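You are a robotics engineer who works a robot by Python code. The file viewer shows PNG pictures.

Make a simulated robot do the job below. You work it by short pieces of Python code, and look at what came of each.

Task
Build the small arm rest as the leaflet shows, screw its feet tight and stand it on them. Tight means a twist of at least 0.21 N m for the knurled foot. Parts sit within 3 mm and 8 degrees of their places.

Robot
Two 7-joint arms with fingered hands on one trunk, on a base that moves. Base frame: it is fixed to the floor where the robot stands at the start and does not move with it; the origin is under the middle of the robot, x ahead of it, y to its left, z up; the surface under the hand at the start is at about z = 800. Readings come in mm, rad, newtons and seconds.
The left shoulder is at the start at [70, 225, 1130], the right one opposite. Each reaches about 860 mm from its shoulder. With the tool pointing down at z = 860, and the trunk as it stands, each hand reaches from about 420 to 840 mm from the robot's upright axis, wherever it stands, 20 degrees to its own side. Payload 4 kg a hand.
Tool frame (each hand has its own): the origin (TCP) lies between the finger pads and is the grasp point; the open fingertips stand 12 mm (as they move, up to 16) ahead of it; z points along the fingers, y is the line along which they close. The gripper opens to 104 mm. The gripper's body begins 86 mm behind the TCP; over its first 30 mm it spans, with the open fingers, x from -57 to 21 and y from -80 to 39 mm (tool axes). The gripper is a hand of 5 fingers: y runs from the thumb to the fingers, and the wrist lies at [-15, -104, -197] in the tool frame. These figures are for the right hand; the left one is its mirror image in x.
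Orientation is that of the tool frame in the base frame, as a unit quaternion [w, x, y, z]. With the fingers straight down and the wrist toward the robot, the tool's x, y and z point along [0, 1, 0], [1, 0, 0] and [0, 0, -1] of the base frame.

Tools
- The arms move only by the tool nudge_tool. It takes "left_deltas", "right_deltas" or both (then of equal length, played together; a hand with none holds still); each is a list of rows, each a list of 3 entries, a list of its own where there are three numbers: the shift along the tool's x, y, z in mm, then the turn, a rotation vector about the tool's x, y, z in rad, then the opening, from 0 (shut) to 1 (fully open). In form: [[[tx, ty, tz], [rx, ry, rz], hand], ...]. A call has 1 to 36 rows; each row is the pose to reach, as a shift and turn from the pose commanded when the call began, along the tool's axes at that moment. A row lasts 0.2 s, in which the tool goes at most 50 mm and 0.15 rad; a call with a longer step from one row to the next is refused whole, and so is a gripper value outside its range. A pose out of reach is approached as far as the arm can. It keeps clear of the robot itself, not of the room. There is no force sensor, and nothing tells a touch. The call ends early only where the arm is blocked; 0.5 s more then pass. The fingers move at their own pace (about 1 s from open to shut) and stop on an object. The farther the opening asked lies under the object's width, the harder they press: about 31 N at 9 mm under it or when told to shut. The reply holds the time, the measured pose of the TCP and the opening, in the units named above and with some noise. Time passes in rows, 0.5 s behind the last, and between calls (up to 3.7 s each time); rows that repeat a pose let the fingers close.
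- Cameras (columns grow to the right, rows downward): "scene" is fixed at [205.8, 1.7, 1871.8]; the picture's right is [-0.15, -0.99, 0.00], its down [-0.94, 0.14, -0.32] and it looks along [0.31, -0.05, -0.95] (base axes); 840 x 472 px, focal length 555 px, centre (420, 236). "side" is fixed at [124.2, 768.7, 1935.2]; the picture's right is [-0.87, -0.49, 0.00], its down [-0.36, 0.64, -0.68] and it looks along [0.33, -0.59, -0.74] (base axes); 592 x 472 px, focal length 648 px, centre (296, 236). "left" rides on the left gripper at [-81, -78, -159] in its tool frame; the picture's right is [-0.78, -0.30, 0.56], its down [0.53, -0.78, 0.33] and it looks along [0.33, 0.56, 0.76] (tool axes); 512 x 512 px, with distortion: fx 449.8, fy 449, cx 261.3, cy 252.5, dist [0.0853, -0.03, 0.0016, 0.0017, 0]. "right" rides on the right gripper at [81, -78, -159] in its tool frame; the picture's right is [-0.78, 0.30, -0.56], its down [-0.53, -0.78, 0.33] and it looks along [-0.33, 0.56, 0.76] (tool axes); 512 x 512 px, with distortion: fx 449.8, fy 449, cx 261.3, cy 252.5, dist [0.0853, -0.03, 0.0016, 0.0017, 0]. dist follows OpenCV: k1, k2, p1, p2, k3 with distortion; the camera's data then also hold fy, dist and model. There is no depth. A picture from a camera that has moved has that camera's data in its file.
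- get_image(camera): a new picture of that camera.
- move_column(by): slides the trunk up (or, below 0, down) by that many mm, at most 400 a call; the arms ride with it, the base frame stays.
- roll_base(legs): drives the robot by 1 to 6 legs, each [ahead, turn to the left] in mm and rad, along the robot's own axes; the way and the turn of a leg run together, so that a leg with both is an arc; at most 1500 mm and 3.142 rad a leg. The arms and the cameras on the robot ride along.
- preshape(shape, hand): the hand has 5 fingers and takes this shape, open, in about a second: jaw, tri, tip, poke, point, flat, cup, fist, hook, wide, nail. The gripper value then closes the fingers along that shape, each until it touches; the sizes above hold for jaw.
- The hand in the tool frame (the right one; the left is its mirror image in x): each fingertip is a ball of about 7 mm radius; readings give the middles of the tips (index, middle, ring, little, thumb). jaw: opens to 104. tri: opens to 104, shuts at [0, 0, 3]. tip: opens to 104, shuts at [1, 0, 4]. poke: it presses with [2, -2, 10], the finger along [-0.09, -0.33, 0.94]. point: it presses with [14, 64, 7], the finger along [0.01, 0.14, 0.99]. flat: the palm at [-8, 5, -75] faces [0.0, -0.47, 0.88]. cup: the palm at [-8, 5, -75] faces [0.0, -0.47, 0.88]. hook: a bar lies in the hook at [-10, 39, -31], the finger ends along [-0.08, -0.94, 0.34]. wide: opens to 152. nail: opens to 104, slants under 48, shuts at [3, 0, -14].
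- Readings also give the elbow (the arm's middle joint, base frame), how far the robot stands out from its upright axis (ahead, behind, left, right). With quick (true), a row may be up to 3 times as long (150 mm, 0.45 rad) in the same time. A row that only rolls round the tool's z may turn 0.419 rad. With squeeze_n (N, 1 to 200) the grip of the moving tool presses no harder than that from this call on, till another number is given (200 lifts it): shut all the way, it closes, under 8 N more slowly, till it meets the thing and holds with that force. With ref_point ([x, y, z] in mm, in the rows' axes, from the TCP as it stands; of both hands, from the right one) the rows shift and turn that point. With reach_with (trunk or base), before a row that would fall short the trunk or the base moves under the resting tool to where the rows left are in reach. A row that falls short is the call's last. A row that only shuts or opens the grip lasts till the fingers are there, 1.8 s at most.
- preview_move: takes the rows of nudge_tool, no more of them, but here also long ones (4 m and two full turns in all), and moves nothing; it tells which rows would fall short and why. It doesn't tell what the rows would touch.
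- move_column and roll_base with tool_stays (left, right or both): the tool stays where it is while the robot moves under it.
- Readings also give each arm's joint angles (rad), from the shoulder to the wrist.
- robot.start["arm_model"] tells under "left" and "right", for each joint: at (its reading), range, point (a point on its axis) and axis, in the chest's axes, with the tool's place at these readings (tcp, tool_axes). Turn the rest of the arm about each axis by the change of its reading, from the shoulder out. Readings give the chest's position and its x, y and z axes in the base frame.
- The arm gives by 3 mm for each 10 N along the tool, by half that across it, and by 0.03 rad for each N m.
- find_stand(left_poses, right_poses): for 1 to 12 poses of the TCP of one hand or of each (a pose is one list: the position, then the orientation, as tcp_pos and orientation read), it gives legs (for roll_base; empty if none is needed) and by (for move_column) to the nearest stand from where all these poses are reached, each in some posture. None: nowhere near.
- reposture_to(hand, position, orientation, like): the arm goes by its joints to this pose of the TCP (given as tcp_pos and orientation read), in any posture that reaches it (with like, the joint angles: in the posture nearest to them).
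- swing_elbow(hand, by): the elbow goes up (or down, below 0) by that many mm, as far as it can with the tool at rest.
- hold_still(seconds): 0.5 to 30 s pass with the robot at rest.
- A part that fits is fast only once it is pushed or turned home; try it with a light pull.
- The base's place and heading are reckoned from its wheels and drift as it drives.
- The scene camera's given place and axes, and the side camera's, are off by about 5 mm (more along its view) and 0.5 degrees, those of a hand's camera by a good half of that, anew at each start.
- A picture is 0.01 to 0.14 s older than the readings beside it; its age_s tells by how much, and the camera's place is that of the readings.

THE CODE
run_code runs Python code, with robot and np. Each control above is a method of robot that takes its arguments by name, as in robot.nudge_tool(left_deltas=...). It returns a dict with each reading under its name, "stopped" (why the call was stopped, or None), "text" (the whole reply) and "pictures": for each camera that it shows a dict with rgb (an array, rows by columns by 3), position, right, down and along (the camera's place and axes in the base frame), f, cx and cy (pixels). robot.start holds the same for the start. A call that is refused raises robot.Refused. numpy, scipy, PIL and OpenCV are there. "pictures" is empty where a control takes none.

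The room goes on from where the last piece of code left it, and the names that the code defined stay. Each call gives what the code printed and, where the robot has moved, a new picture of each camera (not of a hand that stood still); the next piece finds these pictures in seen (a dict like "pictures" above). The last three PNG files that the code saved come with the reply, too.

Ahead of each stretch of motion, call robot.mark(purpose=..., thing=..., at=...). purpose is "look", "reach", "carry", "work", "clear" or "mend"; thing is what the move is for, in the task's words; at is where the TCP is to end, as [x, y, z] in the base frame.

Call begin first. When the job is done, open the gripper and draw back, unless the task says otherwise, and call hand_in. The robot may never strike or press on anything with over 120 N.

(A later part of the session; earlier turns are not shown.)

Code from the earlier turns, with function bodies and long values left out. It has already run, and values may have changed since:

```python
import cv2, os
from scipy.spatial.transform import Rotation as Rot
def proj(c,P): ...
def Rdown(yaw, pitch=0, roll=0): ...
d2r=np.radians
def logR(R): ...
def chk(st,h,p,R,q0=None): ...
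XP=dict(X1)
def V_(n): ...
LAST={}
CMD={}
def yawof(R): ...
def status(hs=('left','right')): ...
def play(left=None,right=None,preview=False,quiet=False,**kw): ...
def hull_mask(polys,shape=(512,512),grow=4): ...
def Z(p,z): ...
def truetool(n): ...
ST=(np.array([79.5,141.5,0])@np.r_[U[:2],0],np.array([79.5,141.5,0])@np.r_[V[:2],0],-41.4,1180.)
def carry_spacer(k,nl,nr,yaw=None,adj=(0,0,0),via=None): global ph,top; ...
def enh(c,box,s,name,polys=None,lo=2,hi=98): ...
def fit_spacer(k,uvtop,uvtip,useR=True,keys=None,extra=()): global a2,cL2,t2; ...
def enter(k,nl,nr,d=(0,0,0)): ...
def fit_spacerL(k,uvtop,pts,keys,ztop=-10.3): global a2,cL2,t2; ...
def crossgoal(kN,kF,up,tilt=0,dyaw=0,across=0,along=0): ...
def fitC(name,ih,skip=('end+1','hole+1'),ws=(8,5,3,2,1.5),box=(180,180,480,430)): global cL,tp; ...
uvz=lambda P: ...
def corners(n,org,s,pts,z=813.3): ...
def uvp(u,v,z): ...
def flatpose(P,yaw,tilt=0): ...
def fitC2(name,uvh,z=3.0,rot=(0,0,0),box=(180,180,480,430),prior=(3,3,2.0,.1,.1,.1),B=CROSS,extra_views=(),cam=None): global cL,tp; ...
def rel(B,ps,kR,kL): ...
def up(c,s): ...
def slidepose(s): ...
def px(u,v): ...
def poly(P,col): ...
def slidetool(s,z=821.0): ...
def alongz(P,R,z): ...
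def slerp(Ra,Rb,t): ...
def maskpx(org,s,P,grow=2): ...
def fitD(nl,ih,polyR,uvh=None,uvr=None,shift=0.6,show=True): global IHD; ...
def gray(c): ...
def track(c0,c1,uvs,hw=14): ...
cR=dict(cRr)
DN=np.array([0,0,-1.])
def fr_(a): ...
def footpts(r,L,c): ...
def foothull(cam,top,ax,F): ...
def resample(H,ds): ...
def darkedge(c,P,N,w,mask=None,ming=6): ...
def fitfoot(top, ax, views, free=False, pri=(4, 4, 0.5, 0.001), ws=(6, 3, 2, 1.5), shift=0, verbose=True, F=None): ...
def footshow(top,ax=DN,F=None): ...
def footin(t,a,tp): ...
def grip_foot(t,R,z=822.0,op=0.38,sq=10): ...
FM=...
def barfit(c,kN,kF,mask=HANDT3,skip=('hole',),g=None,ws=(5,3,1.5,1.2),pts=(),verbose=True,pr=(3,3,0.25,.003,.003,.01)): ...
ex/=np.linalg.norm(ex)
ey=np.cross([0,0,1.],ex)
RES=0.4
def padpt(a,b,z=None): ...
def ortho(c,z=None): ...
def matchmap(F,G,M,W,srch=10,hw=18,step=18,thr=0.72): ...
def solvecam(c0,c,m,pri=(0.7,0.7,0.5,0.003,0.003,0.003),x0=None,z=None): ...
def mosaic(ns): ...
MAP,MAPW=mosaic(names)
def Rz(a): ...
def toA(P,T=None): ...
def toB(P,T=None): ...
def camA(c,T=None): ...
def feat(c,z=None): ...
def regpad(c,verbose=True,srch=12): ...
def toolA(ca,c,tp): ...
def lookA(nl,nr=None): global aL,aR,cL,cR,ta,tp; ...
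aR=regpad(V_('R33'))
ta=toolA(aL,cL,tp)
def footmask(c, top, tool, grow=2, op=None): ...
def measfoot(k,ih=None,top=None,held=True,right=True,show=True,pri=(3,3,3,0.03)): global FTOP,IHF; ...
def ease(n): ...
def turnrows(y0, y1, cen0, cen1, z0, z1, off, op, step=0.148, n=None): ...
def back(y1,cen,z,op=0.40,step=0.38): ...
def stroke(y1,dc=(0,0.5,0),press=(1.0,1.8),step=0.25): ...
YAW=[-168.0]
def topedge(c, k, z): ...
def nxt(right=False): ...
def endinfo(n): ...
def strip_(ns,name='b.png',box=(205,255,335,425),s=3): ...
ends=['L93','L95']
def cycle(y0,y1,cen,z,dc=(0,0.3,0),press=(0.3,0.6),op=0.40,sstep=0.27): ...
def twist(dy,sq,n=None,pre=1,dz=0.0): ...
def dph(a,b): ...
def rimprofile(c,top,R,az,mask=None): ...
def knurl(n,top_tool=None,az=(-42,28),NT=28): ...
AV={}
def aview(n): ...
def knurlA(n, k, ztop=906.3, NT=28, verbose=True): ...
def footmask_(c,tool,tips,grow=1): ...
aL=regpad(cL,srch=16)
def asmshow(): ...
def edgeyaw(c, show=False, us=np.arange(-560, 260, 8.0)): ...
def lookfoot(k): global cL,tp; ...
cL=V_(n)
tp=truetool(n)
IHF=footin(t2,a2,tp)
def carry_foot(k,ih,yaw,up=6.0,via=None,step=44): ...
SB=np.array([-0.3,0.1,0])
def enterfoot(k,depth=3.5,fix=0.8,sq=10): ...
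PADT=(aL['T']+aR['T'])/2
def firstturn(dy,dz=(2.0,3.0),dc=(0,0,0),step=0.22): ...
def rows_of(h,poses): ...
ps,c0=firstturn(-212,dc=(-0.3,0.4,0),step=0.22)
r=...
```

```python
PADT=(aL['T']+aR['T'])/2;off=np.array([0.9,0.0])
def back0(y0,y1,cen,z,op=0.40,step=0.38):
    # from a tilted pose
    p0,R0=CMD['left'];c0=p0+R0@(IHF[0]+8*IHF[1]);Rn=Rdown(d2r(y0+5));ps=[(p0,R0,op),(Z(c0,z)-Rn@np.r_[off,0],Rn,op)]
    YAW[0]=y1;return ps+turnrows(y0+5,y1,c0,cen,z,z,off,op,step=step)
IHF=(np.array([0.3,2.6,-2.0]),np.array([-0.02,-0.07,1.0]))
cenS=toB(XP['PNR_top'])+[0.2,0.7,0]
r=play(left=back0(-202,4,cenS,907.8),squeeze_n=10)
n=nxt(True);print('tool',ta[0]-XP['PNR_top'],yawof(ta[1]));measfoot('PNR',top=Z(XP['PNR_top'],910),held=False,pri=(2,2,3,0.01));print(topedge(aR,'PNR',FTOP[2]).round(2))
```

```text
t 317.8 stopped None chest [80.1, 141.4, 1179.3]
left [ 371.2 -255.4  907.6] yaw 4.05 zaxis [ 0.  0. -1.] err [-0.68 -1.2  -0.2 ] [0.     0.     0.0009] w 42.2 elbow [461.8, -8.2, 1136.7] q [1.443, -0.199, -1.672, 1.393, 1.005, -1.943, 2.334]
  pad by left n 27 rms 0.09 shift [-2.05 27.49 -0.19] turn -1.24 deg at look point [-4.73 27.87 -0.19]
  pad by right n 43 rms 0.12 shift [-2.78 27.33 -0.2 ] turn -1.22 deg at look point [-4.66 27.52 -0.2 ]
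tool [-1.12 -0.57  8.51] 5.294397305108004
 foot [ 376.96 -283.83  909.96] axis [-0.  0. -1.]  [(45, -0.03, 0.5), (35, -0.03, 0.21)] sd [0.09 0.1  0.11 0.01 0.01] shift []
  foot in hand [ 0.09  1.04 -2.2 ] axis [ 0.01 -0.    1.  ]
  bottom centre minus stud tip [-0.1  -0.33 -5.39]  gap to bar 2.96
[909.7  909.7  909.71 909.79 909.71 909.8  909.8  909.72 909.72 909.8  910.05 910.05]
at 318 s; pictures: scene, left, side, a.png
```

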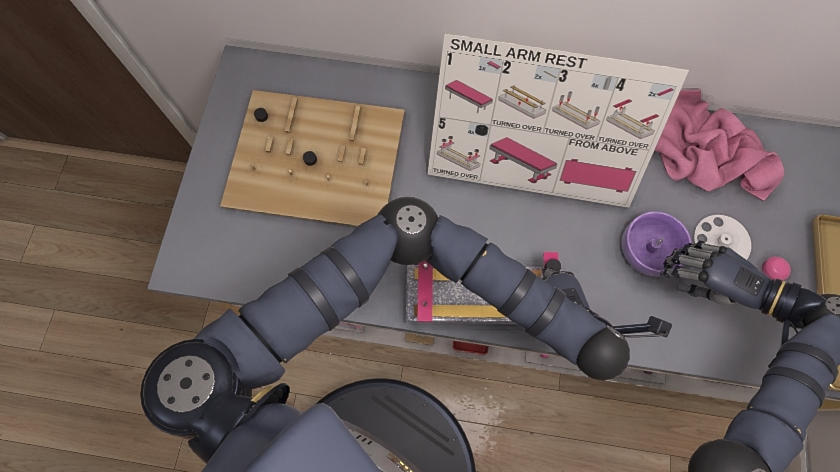

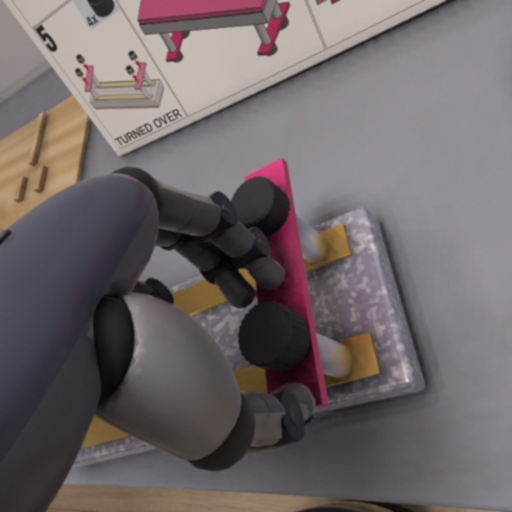

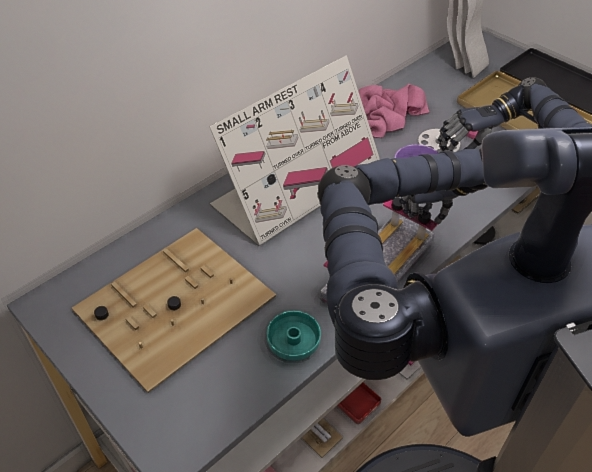

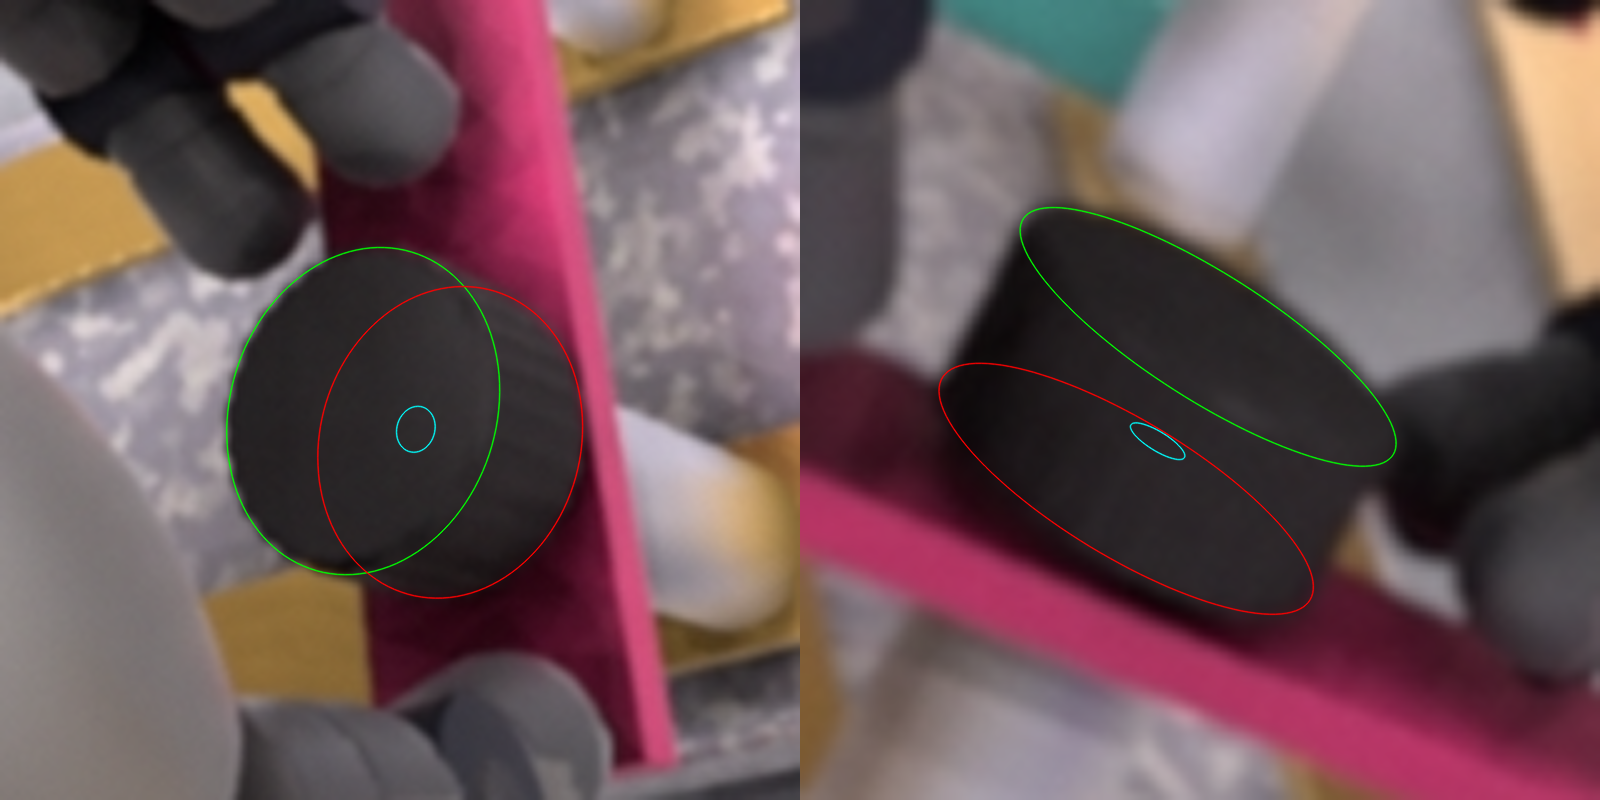

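```python
def strokeback(y1,y0,cen,z,sq,dc=(0,0.4,0),press=(0.5,1.0),sstep=0.27,op=0.40):
    keep=CMD['left'];ps=stroke(y1,dc=dc,press=press,step=sstep);CMD['left']=ps[-1][:2];ps+=back(y0,cen,z,op);CMD['left']=keep
    if len(ps)>36: raise ValueError(len(ps))
    return play(left=ps,squeeze_n=sq,quiet=True)
PADT=(aL['T']+aR['T'])/2;cenS=toB(XP['PNR_top'])+[0.4,0.9,0];z0=FTOP[2];hist=[z0];T0=PADT.copy()
for i in range(5):
    r=strokeback(-202,4,cenS,max(907.3-0.55*i,905.3),9)
    n=nxt(True);PADT=(aL['T']+aR['T'])/2;measfoot('PNR',top=Z(XP['PNR_top'],FTOP[2]-0.57),held=False,pri=(2,2,3,0.01));hist.append(FTOP[2]);print('t',LAST['time_s'],r['stopped'])
    if r['stopped'] or np.linalg.norm((PADT-T0)[:2])>4 or abs(PADT[2]-T0[2])>0.03 or hist[-2]-hist[-1]<0.15: break
print(np.round(hist,2))
```

```text
pad by left n 27 rms 0.08 shift [-3.19 28.63  0.2 ] turn -1.34 deg at look point [-6.07 29.04  0.2 ]
  pad by right n 47 rms 0.14 shift [-3.13 29.02  0.36] turn -1.40 deg at look point [-5.41 29.3   0.36]
 foot [ 376.97 -283.57  909.48] axis [-0.    0.01 -1.  ]  [(53, -0.02, 0.47), (27, 0.01, 0.25)] sd [0.08 0.09 0.1  0.01 0.01] shift []
  foot in hand [ 2.14 -1.11 -1.14] axis [ 0.01 -0.    1.  ]
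  bottom centre minus stud tip [-0.11 -0.03 -5.87]  gap to bar 2.48
t 325.7 None
  pad by left n 27 rms 0.10 shift [-1.8  27.14  0.28] turn -0.92 deg at look point [-3.78 27.42  0.28]
  pad by right n 52 rms 0.12 shift [-2.   27.52  0.35] turn -0.89 deg at look point [-3.49 27.68  0.35]
 foot [ 376.97 -283.56  908.9 ] axis [ 0.  0. -1.]  [(47, 0.13, 0.44), (34, -0.0, 0.29)] sd [0.07 0.09 0.11 0.01 0.01] shift []
  foot in hand [-0.2   1.09 -1.3 ] axis [0.01 0.   1.  ]
  bottom centre minus stud tip [-0.07 -0.07 -6.45]  gap to bar 1.90
t 333.9 None
  pad by left n 27 rms 0.08 shift [-2.61 27.2   0.11] turn -1.23 deg at look point [-5.26 27.57  0.11]
  pad by right n 49 rms 0.13 shift [-2.97 27.57  0.12] turn -1.49 deg at look point [-5.44 27.87  0.12]
 foot [ 376.92 -283.43  908.3 ] axis [ 0.  0. -1.]  [(56, 0.02, 0.38), (35, -0.0, 0.25)] sd [0.08 0.08 0.1  0.01 0.01] shift []
  foot in hand [ 1.65 -1.2  -1.65] axis [0.01 0.   1.  ]
  bottom centre minus stud tip [-0.09  0.04 -7.05]  gap to bar 1.30
t 342.0 None
  pad by left n 27 rms 0.09 shift [-0.59 26.82  0.18] turn -1.09 deg at look point [-2.94 27.15  0.18]
  pad by right n 33 rms 0.12 shift [-1.14 27.18  0.52] turn -1.01 deg at look point [-2.56 27.28  0.52]
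 foot [ 376.77 -283.73  907.73] axis [ 0.    0.01 -1.  ]  [(48, 0.08, 0.41), (48, 0.13, 0.37)] sd [0.07 0.09 0.11 0.01 0.01] shift []
  foot in hand [-0.76  1.38 -1.27] axis [0.01 0.   1.  ]
  bottom centre minus stud tip [-0.23 -0.06 -7.62]  gap to bar 0.73
t 350.1 None
  pad by left n 26 rms 0.09 shift [-1.57 28.44  0.23] turn -1.56 deg at look point [-4.94 28.91  0.23]
  pad by right n 55 rms 0.12 shift [-2.55 28.48  0.13] turn -1.61 deg at look point [-5.24 28.79  0.13]
 foot [ 376.9  -283.53  907.15] axis [ 0.    0.01 -1.  ]  [(51, 0.11, 0.35), (40, 0.11, 0.28)] sd [0.08 0.08 0.08 0.01 0.01] shift []
  foot in hand [ 2.66 -0.55 -1.19] axis [0.01 0.01 1.  ]
  bottom centre minus stud tip [-0.09  0.06 -8.2 ]  gap to bar 0.15
t 358.2 None
[909.96 909.48 908.9  908.3  907.73 907.15]
at 358 s; pictures: scene, left, side, a.png
```

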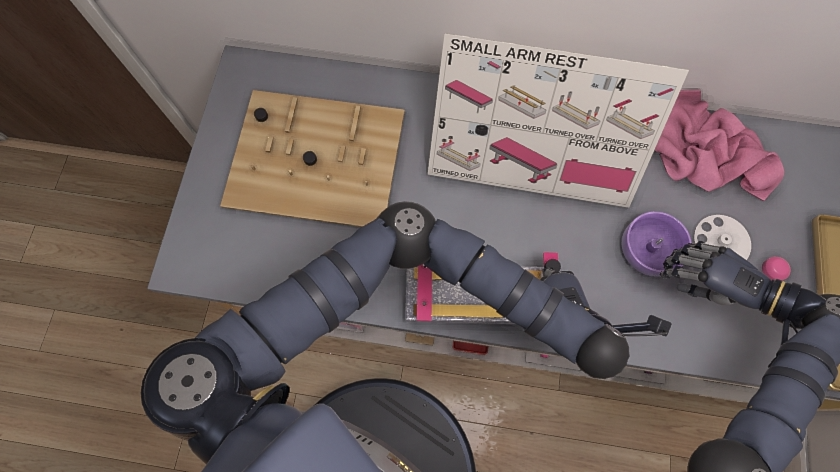

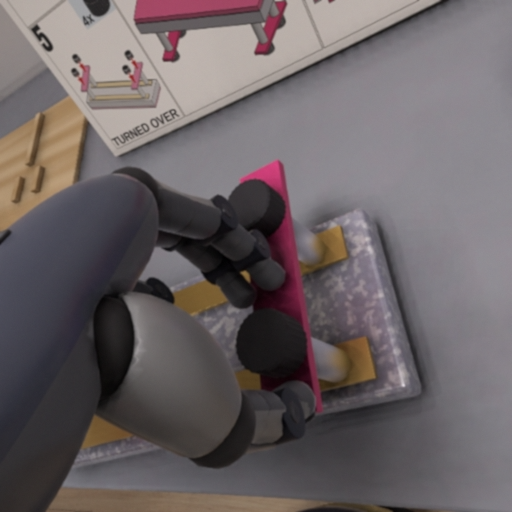

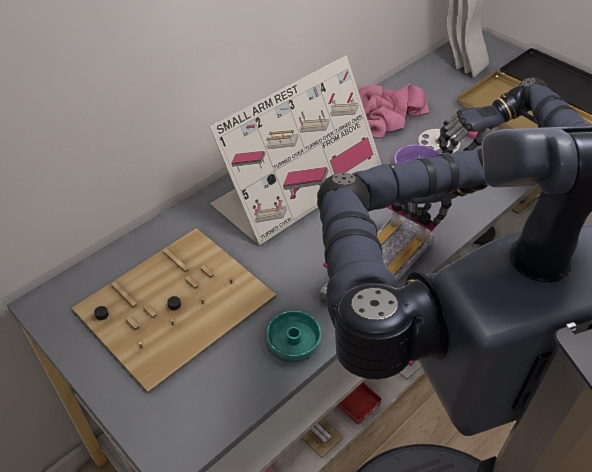

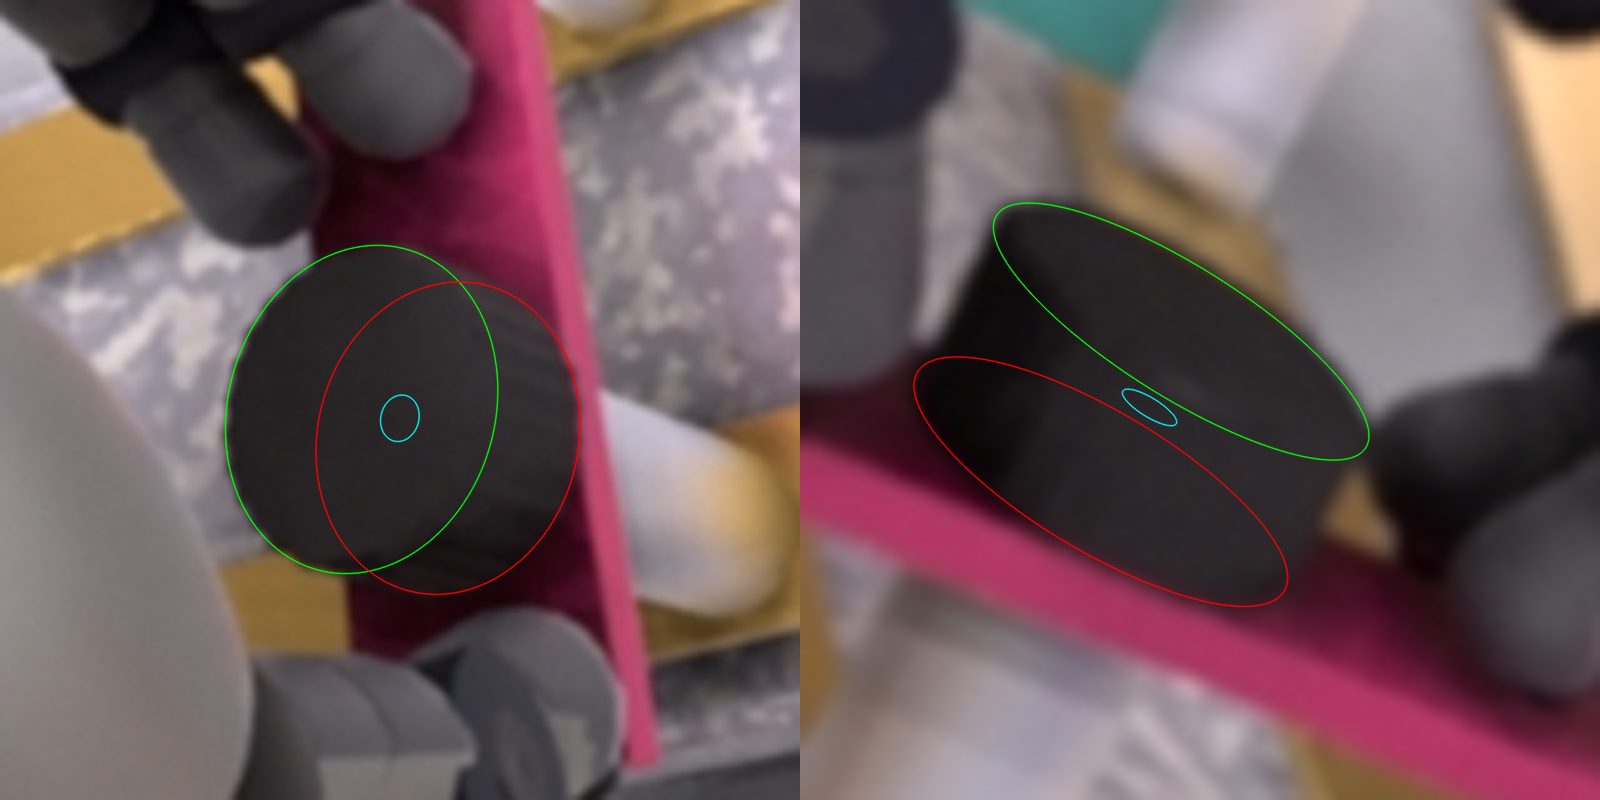

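```python
qn=np.array(LAST['left_joint angles']);qm=np.array([1.44,0.97,-1.68,2.2,1.16,-0.83,0.37])
def yrange(st,h,P,q0,y0=-140,lim=0.06):
    e,q1,mg,el=chk(st,h,P,Rdown(d2r(y0)),q0);res=[];worst=[]
    for sgn in(1,-1):
        q=q1.copy();last=y0;wm=9
        for yw in np.arange(y0,y0+sgn*260,sgn*10):
            e,q,mg,el=chk(st,h,P,Rdown(d2r(yw)),q)
            if e>1 or mg.min()<lim: break
            last=yw;wm=min(wm,mg[3])
        res.append((int(last),int(np.argmin(mg)),round(float(wm),2)))
    return res
print(ST)
for dz in(0,50,100):
    st=(ST[0],ST[1],ST[2],ST[3]+dz)
    for k in('PFL','PNL','PFR','PNR'): print(dz,k,yrange(st,'left',Z(toB(XP[k+'_top']),907),qm))
for k in('PFL','PNL','PFR','PNR'): print('dragged 45',k,yrange(ST,'left',Z(toB(XP[k+'_top'])-45*ex,907),qm))
```

```text
(np.float64(158.5675), np.float64(34.5425), -41.4, 1180.0)
0 PFL [(20, 6, 0.1), (-290, 6, 0.54)]
0 PNL [(-100, 3, 0.08), (-310, 6, 0.32)]
0 PFR [(40, 1, 0.82), (-200, 1, 0.34)]
0 PNR [(20, 1, 0.7), (-220, 1, 0.58)]
50 PFL [(20, 6, 0.16), (-290, 6, 0.59)]
50 PNL [(-80, 3, 0.07), (-310, 6, 0.38)]
50 PFR [(40, 1, 0.79), (-190, 1, 0.43)]
50 PNR [(20, 1, 0.75), (-220, 1, 0.46)]
100 PFL [(30, 6, 0.25), (-290, 6, 0.66)]
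100 PNL [(20, 1, 0.13), (-310, 6, 0.46)]
100 PFR [(30, 1, 0.83), (-180, 3, 0.47)]
100 PNR [(20, 1, 0.83), (-210, 1, 0.41)]
dragged 45 PFL [(30, 6, 0.22), (-280, 6, 0.64)]
dragged 45 PNL [(10, 6, 0.09), (-300, 6, 0.43)]
dragged 45 PFR [(10, 1, 0.94), (-170, 1, 0.45)]
dragged 45 PNR [(0, 1, 0.89), (-190, 1, 0.5)]
at 358 s; pictures: none, as the robot has not moved
```

```python
keepT=PADT.copy()
for n,T,truth in [('L88',np.zeros(3),([1.1,0.28,-2.5],[-0.02,-0.03])),('L120',keepT,([0.11,2.65,-2.31],[-0.03,-0.09]))]:
    c=V_(n);tt=truetool(n)
    for zz in(-2.4,-1.4):
        t,a=fitfoot(tt[0]+tt[1]@[1,1,zz],tt[1]@[0,0,1.],[(c,FM,0.3)],pri=(3,3,0.1,0.05),ws=(5,3,2,1.5),verbose=False);i=(tt[1].T@(t-tt[0]),tt[1].T@a)
        print(n,zz,'top',i[0],'axis',i[1].round(3),'bottom',(i[0]+16.1*i[1]),'two-view bottom',np.array(truth[0][:2])+16.1*np.array(truth[1]))
for k in('PFL','PNL'): print(k,proj(cR,toB(XP[k+'_top'])+[0,0,14]))
```

```text
L88 -2.4 top [ 0.66  0.37 -2.38] axis [ 0.03 -0.03  1.  ] bottom [ 1.21 -0.14 13.7 ] two-view bottom [ 0.78 -0.2 ]
L88 -1.4 top [ 1.13  0.37 -1.41] axis [0.04 0.01 1.  ] bottom [ 1.74  0.57 14.68] two-view bottom [ 0.78 -0.2 ]
L120 -2.4 top [-0.24  2.28 -2.38] axis [ 0.01 -0.07  1.  ] bottom [-0.06  1.18 13.68] two-view bottom [-0.37  1.2 ]
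L120 -1.4 top [ 0.18  2.42 -1.41] axis [ 0.02 -0.03  1.  ] bottom [ 0.51  1.93 14.68] two-view bottom [-0.37  1.2 ]
PFL [[ 82.46 -13.23]]
PNL [[  5.11 -65.43]]
at 358 s; pictures: none, as the robot has not moved
```

```python
S=toB(XP['PNR_top']);p0,R0=CMD['left'];print('cmd centre',p0+R0@np.r_[off,0]-S)
r=play(left=stroke(-180,dc=(0,0.6,0),press=(0.1,0.2)),squeeze_n=7,quiet=True);n=nxt(True);endinfo(n);AV[n]=(aL,ta);ends.append(n);PADT=(aL['T']+aR['T'])/2;knurlA(n,'PNR',906.6)
r=twist(-16,12,pre=1);n=nxt(True);endinfo(n);AV[n]=(aL,ta);ends.append(n);PADT=(aL['T']+aR['T'])/2;knurlA(n,'PNR',906.6);strip_(ends[-4:])
```

```text
cmd centre [ 0.71 -0.47  6.05]
  pad by left n 42 rms 0.14 shift [-1.54 26.44  0.41] turn -0.99 deg at look point [-3.19 26.67  0.41]
  pad by right n 32 rms 0.09 shift [-0.67 26.43  0.05] turn -1.05 deg at look point [-2.14 26.5   0.05]
   L129 yaw cmd -180.00  by camera 179.74  on pad -179.27 tips [[-9.4, 12.7, 3.8], [8.6, 14.7, 4.3], [0.2, -19.5, 3.4]] z 904.34
   L129 hand on pad -179.3 knurl [(4.5, 0.16, 116), (4.1, 0.14, 109)] foot in hand [ 3.  -1.6 -2.3] off stud [-0.11  0.23]
  pad by left n 31 rms 0.18 shift [-1.52 25.64  0.44] turn -1.21 deg at look point [-3.54 25.94  0.44]
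  pad by right n 47 rms 0.11 shift [-1.26 25.36  0.06] turn -1.36 deg at look point [-3.46 25.59  0.06]
   L130 yaw cmd 164.00  by camera 163.96  on pad 165.17 tips [[-9.1, 11.6, 4.0], [8.6, 14.7, 4.3], [1.0, -16.7, 2.3]] z 903.79
   L130 hand on pad 165.2 knurl [(0.5, 0.15, 92), (1.1, 0.08, 76)] foot in hand [ 3.  -0.7 -2.8] off stud [0.07 0.16]
at 364 s; pictures: scene, left, side, b.png
```

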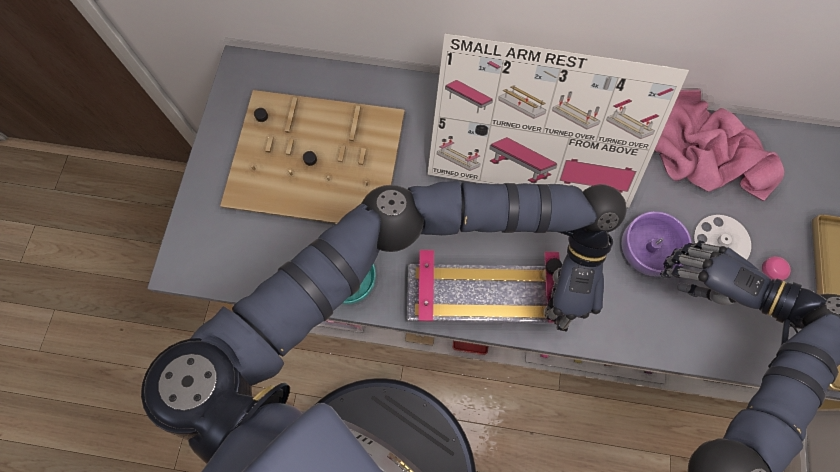

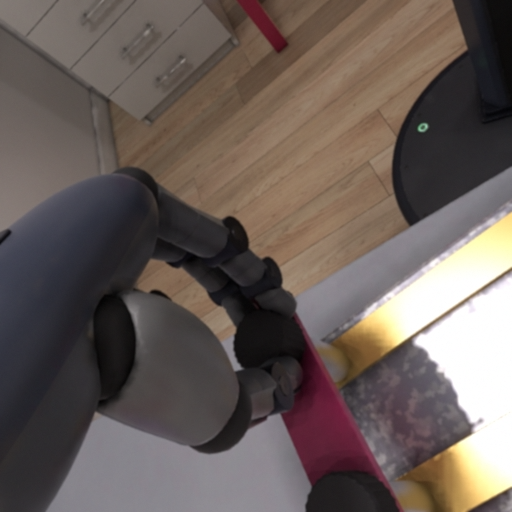

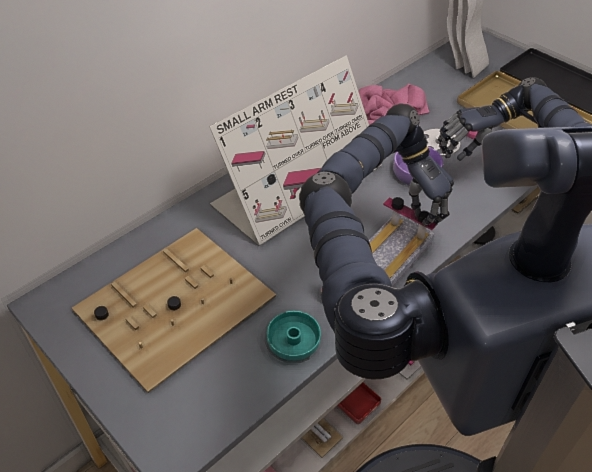

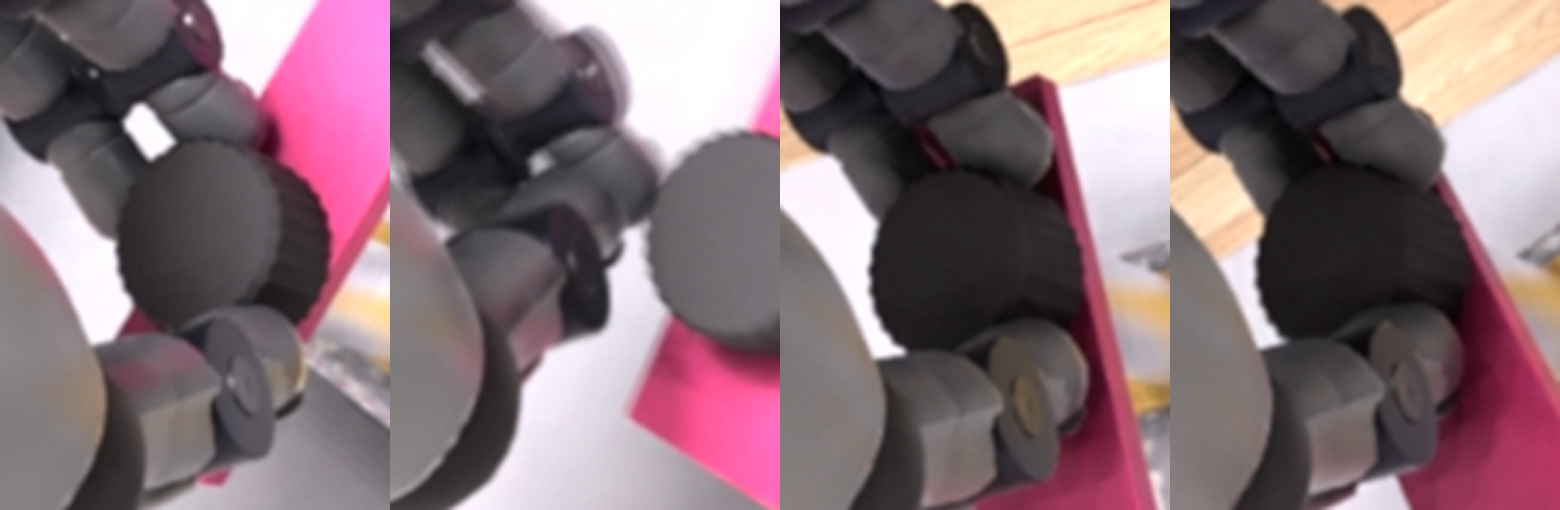

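```python
S=toB(XP['PNR_top']);cenS=S+[0.4,0.9,0]
r=play(left=back(-10,cenS,905.3),squeeze_n=7,quiet=True)
n=nxt(True);PADT=(aL['T']+aR['T'])/2;AV[n]=(aL,ta);measfoot('PNR',top=Z(XP['PNR_top'],906.6),held=False,pri=(2,2,3,0.01));knurlA(n,'PNR',906.6)
mRn=hull_mask([[(0,0),(260,0),(260,60),(0,60)],[(20,40),(190,40),(190,135),(20,115)]])
print(topedge(aR,'PNR',FTOP[2]).round(2))
```

```text
pad by left n 32 rms 0.07 shift [-1.43 25.13  0.06] turn -1.24 deg at look point [-2.78 25.4   0.06]
  pad by right n 48 rms 0.13 shift [-1.19 25.97  0.02] turn -1.25 deg at look point [-3.25 26.19  0.02]
 foot [ 376.83 -283.57  906.8 ] axis [-0. -0. -1.]  [(63, -0.13, 0.34), (63, -0.0, 0.24)] sd [0.07 0.08 0.08 0.01 0.01] shift []
  foot in hand [ 0.72 -0.05 -1.47] axis [ 0. -0.  1.]
  bottom centre minus stud tip [-0.27 -0.15 -8.55]  gap to bar -0.20
   L131 hand on pad -8.9 knurl [(0.1, 0.15, 174), (12.7, 0.12, 171)] foot in hand [ 0.8 -0.  -1.3] off stud [-0.17 -0.06]
[906.52 906.53 906.53 906.62 906.71 906.71 906.54 906.54 906.71 906.63 906.63 906.63]
at 367 s; pictures: scene, left, side, a.png
```

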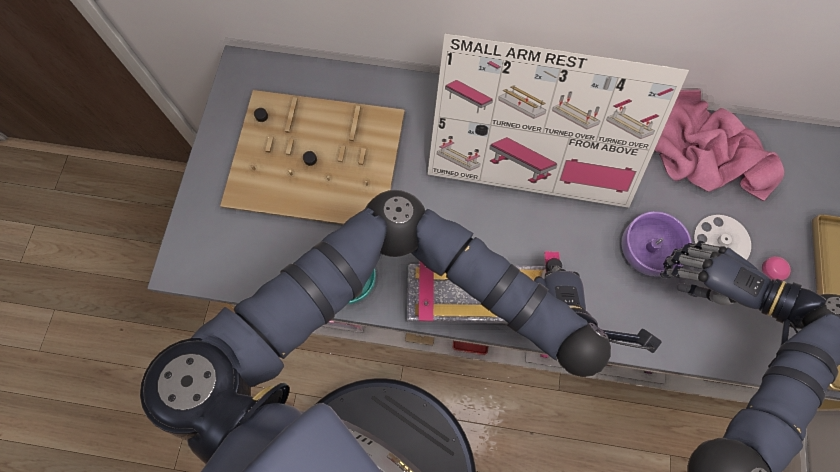

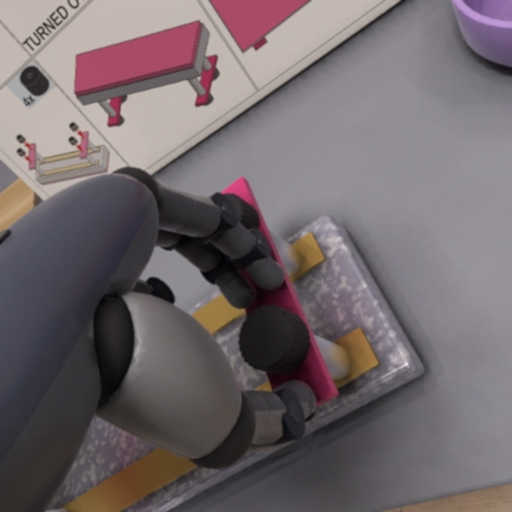

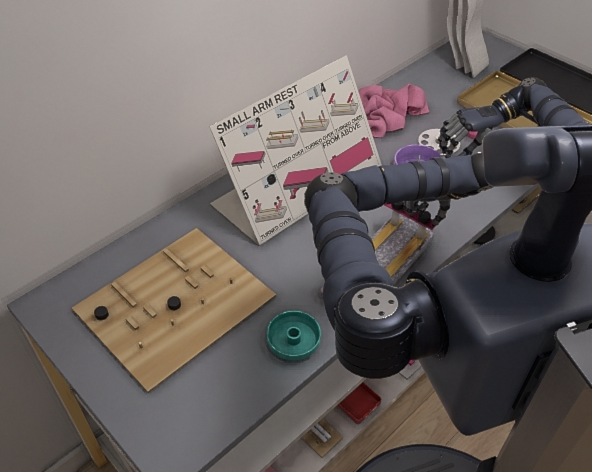

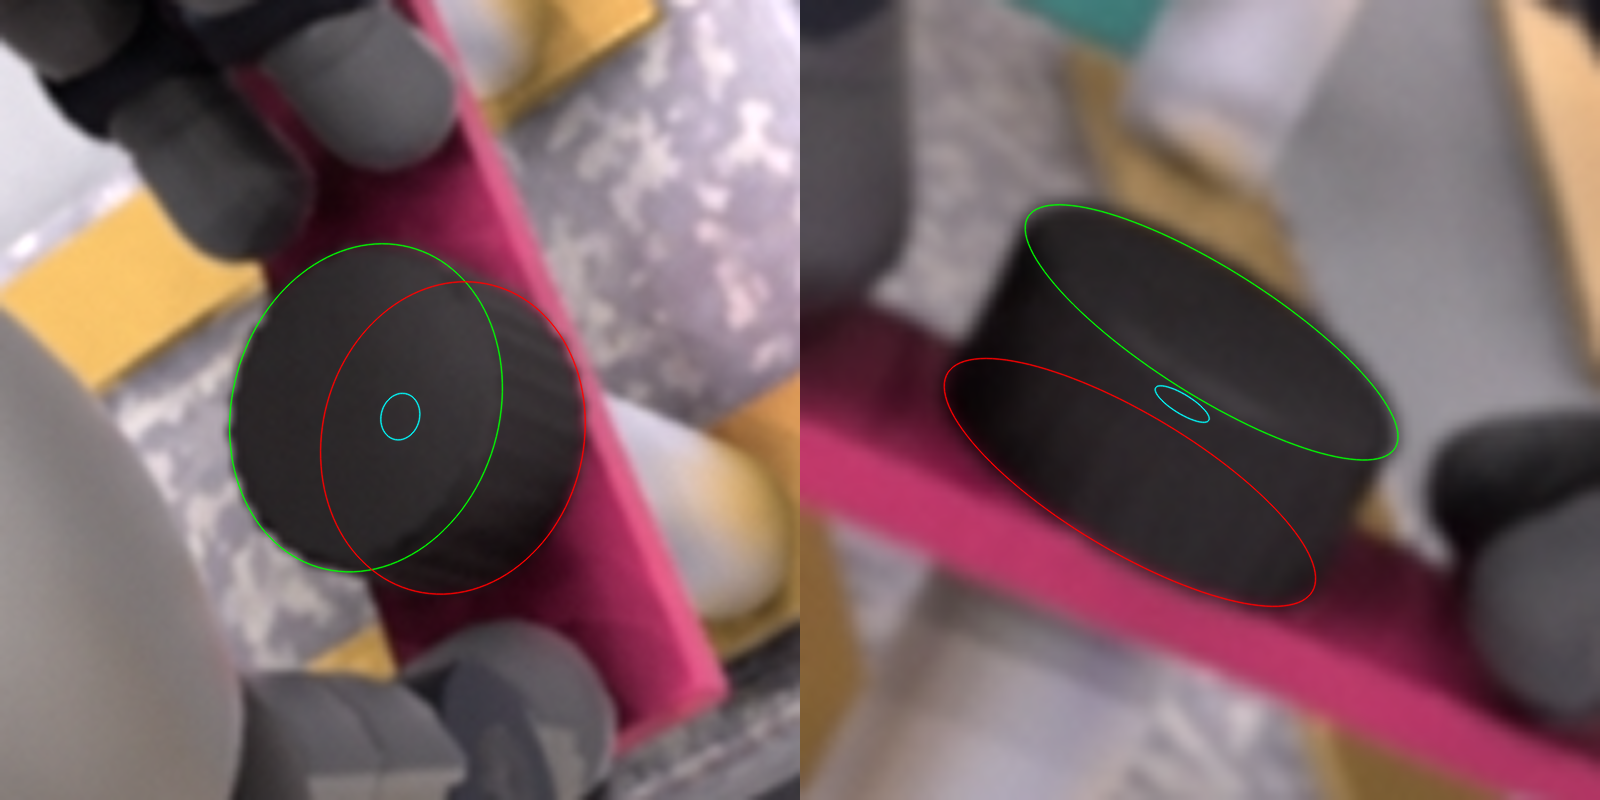

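```python
def look_k(k,z=906.5,right=True):
    global PADT
    n=nxt(right);endinfo(n);AV[n]=(aL,ta);ends.append(n)
    if 'T' in aL: PADT=(aL['T']+aR['T'])/2 if (right and aR is not None) else aL['T']
    o=knurlA(n,k,z);v=[(x[0],x[1]*x[2]) for x in o if x[2]>0]
    if not v: return np.nan,yawof(ta[1])
    zc=sum(w*np.exp(2j*np.pi*a/(360/28)) for a,w in v);return (np.angle(zc)/(2*np.pi)*360/28)%(360/28),yawof(ta[1])
def adv(a,b):
    dh=(b[1]-a[1]+180)%360-180;dk=(b[0]-a[0]-2.2)%(360/28)-360/28+2.2;print('  hand %.1f  foot %.1f (mod 12.9)'%(dh,dk));return dh,dk
r=play(left=stroke(-100,dc=(0,0.3,0),press=(0.0,0.1)),squeeze_n=7,quiet=True);k0=look_k('PNR')
r=twist(-7,7,pre=0,n=2);k1=look_k('PNR');adv(k0,k1);strip_(ends[-4:])
```

```text
pad by left n 23 rms 0.06 shift [-1.67 24.79  0.05] turn -0.95 deg at look point [-2.89 24.98  0.05]
  pad by right n 19 rms 0.12 shift [-1.2  25.86  0.44] turn -1.15 deg at look point [-1.21 25.79  0.44]
   L132 yaw cmd -100.00  by camera -99.99  on pad -99.03 tips [[-9.4, 16.5, 4.1], [9.4, 16.8, 4.0], [-0.8, -19.2, 2.8]] z 904.95
   L132 hand on pad -99.0 knurl [(12.0, 0.12, 109), (11.6, 0.15, 150)] foot in hand [ 1.4  0.6 -1.5] off stud [-0.17  0.01]
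  pad by left n 24 rms 0.11 shift [-1.86 25.41 -0.01] turn -0.88 deg at look point [-3.04 25.61 -0.01]
  pad by right n 42 rms 0.11 shift [-1.53 25.93  0.04] turn -1.07 deg at look point [-2.55 26.05  0.04]
   L133 yaw cmd -107.00  by camera -106.88  on pad -105.99 tips [[-9.4, 16.5, 4.1], [9.4, 16.8, 4.0], [-0.8, -19.2, 2.8]] z 904.83
   L133 hand on pad -106.0 knurl [(4.8, 0.14, 108), (4.4, 0.13, 149)] foot in hand [ 1.3  0.3 -1.7] off stud [-0.27  0.17]
  hand -7.0  foot -7.2 (mod 12.9)
at 372 s; pictures: scene, left, side, b.png
```

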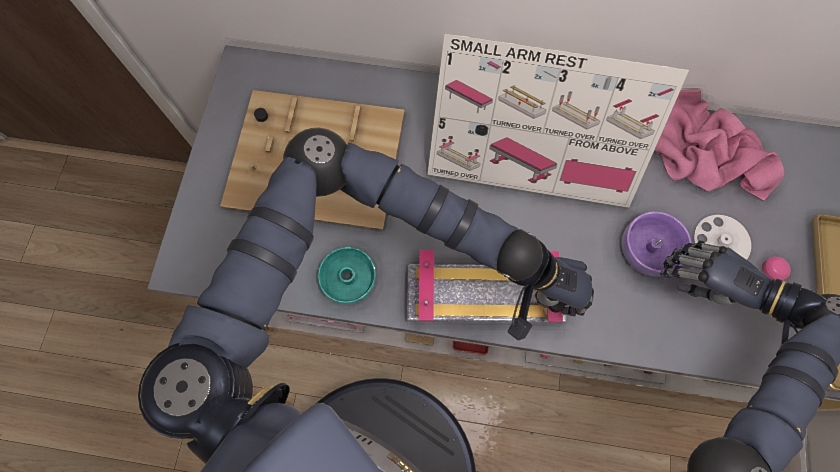

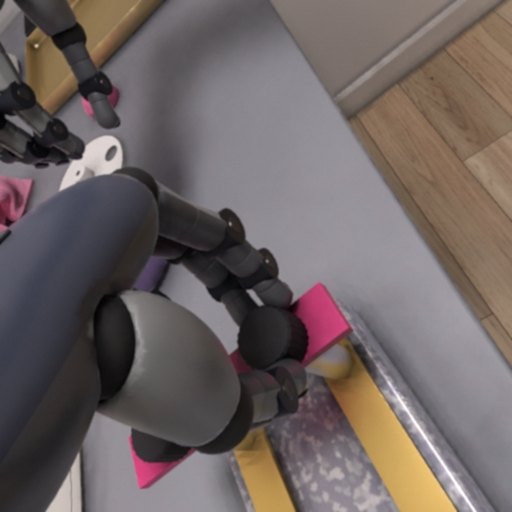

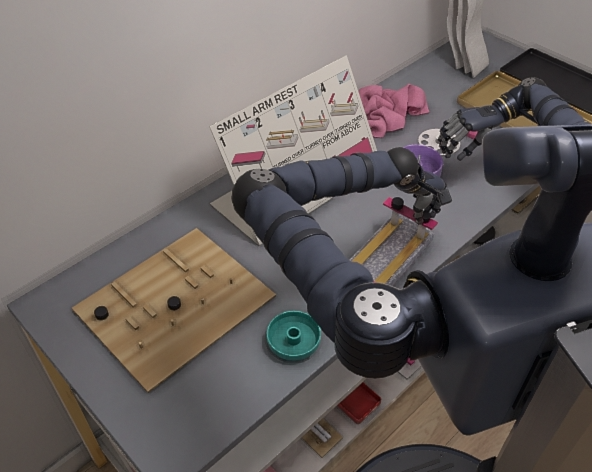

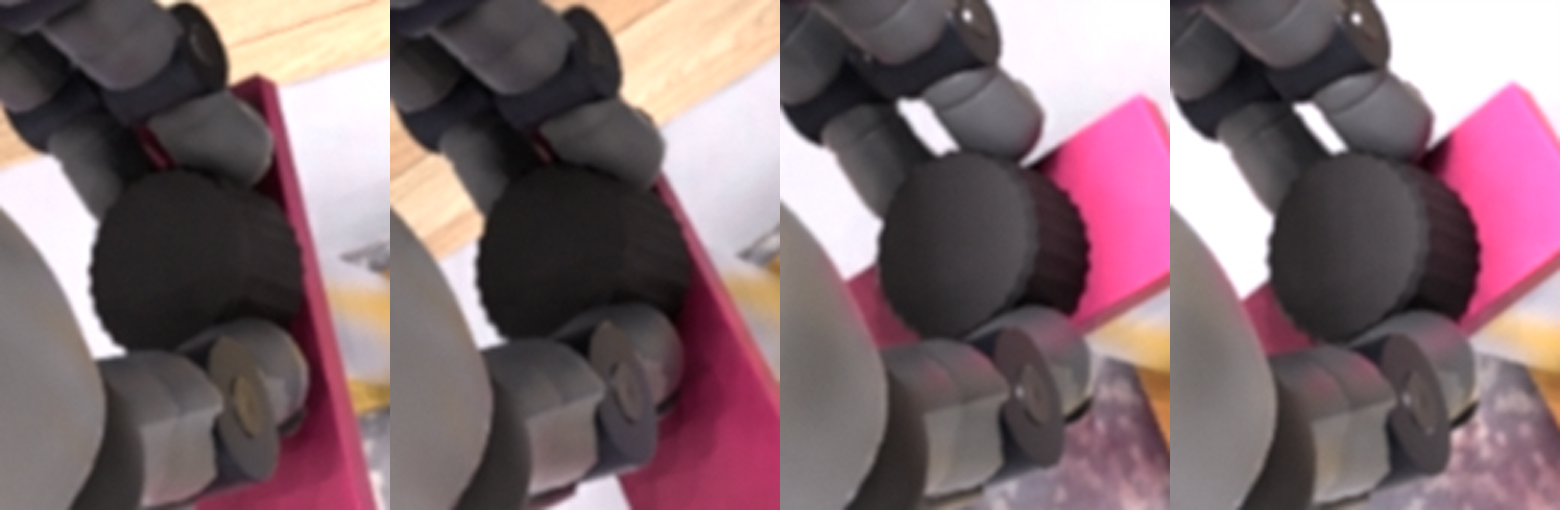

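```python
r=twist(-70.7,7,pre=0,n=7);k2=look_k('PNR');adv(k1,k2);print('expected if free %.1f'%((k2[1]-k1[1]-2.2)%(360/28)-360/28+2.2 if k2[1]<0 else ((k2[1]-360)-k1[1]-2.2)%(360/28)-360/28+2.2));strip_(ends[-4:])
```

```text
regpad: too few matches left 0
  regpad: too few matches right 0
   L134 yaw cmd -177.70  by camera -177.79  on pad -176.82 tips [[-8.6, 17.6, 4.0], [8.9, 15.9, 3.4], [1.6, -17.0, 4.1]] z 906.11
   L134 hand on pad -176.8 knurl [(nan, 0, 0), (nan, 0, 0)] foot in hand [ 1.2 -1.6 -0.4] off stud [0. 0.]
  hand -70.8  foot nan (mod 12.9)
expected if free -6.5
at 373 s; pictures: scene, left, side, b.png
```

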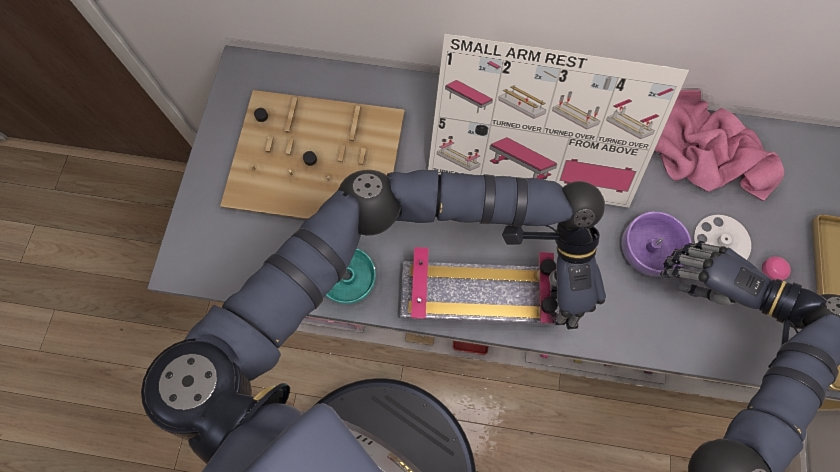

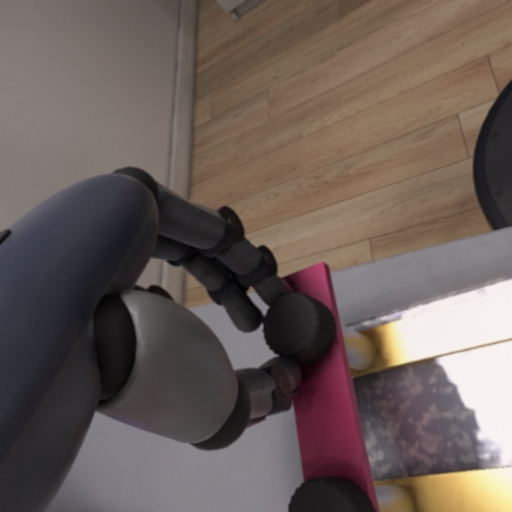

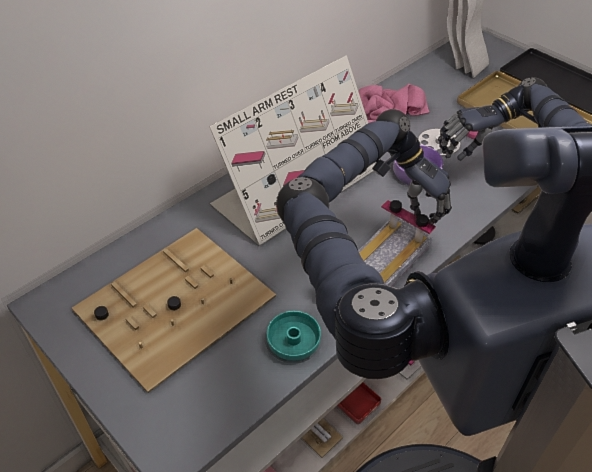

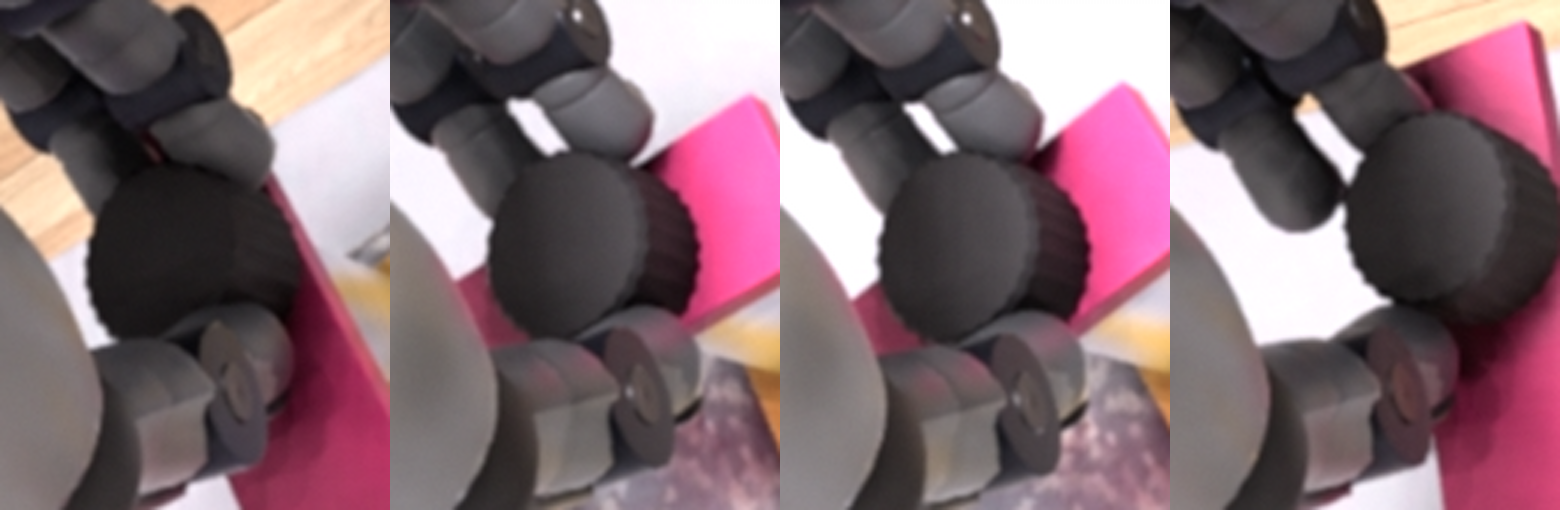

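```python
def regcoarse(c,rng=30,ths=(-3,-2,-1,0,1,2,3)):
    global PADT
    T0=PADT.copy();best=[]
    for dth in ths:
        T=T0+[0,0,d2r(dth)];F,G=feat(camA(c,T));s=int(rng/RES)
        if G.sum()<500: continue
        num=cv2.matchTemplate(np.pad(MAP,s),F,cv2.TM_CCORR)/G.sum();y,x=np.unravel_index(num.argmax(),num.shape);best.append((num.max(),dth,(x-s)*RES,(y-s)*RES))
    b=max(best);T=T0+[0,0,d2r(b[1])];d=Rz(T[2])@(b[2]*ex+b[3]*ey);T[:2]-=d[:2];print('coarse',np.round(b,2),T[:2],np.degrees(T[2]));PADT=T
regcoarse(cR);aR=regpad(cR);PADT=aR['T'];aL=regpad(cL);PADT=(aL['T']+aR['T'])/2;ta=toolA(aL,cL,tp);AV['L134']=(aL,ta);knurlA('L134','PNR',906.4)
print('pad corners u,v',[uvz(toB(padpt(a,b)))[:2].tolist() for a in(150,-150) for b in(55,-55)])
print({k:toB(XP[k+'_top']).round(1).tolist() for k in('PFL','PNL','PFR','PNR')});status()
print(LAST['right_fingertips'])
```

```text
coarse [  0.43  -2.   -12.8    1.2 ] [ 1.83 38.04] -2.975727772662758
  pad by right n 48 rms 0.12 shift [ 1.29 37.56  0.3 ] turn -2.73 deg at look point [-2.77 38.05  0.3 ]
  pad by left n 27 rms 0.17 shift [ 0.17 36.97  0.36] turn -2.69 deg at look point [-4.41 37.61  0.36]
   L134 hand on pad -175.1 knurl [(0.7, 0.15, 83), (0.9, 0.1, 201)] foot in hand [-12.1  -0.8  -0.7] off stud [-0.01  0.34]
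pad corners u,v [[137.0, 376.7], [150.0, 485.9], [-160.8, 412.0], [-147.9, 521.2]]
{'PFL': [482.7, -29.8, 899.2], 'PNL': [413.8, -17.3, 899.2], 'PFR': [441.6, -256.2, 899.3], 'PNR': [372.7, -243.7, 899.2]}
t 373.4 stopped None chest [78.9, 141.5, 1181.2]
left [ 373.9 -255.4  905. ] yaw -177.73 zaxis [-0.007 -0.004 -1.   ] err [ 0.31 -0.7  -0.2 ] [-0.0044  0.007  -0.0005] w 19.7 elbow [520.1, 45.4, 1122.6] q [1.391, 0.031, -1.527, 1.07, 2.039, -1.386, -1.421]
right [ 384.4 -467.3  922.7] yaw 49.07 zaxis [ 0.319  0.38  -0.868] err [ 0.16 -0.04  1.41] [ 0.0022 -0.0025  0.0026] w 29.3 elbow [90.3, -372.0, 1098.8] q [1.244, 0.545, -1.145, 0.435, 2.372, -1.653, -1.763]
[[5.2, 21.7, 4.4], [-11.5, 21.4, 4.7], [-26.8, 24.4, -0.4], [-42.5, 24.5, -11.8], [-0.1, -24.6, 3.2]]
at 373 s; pictures: none, as the robot has not moved
```

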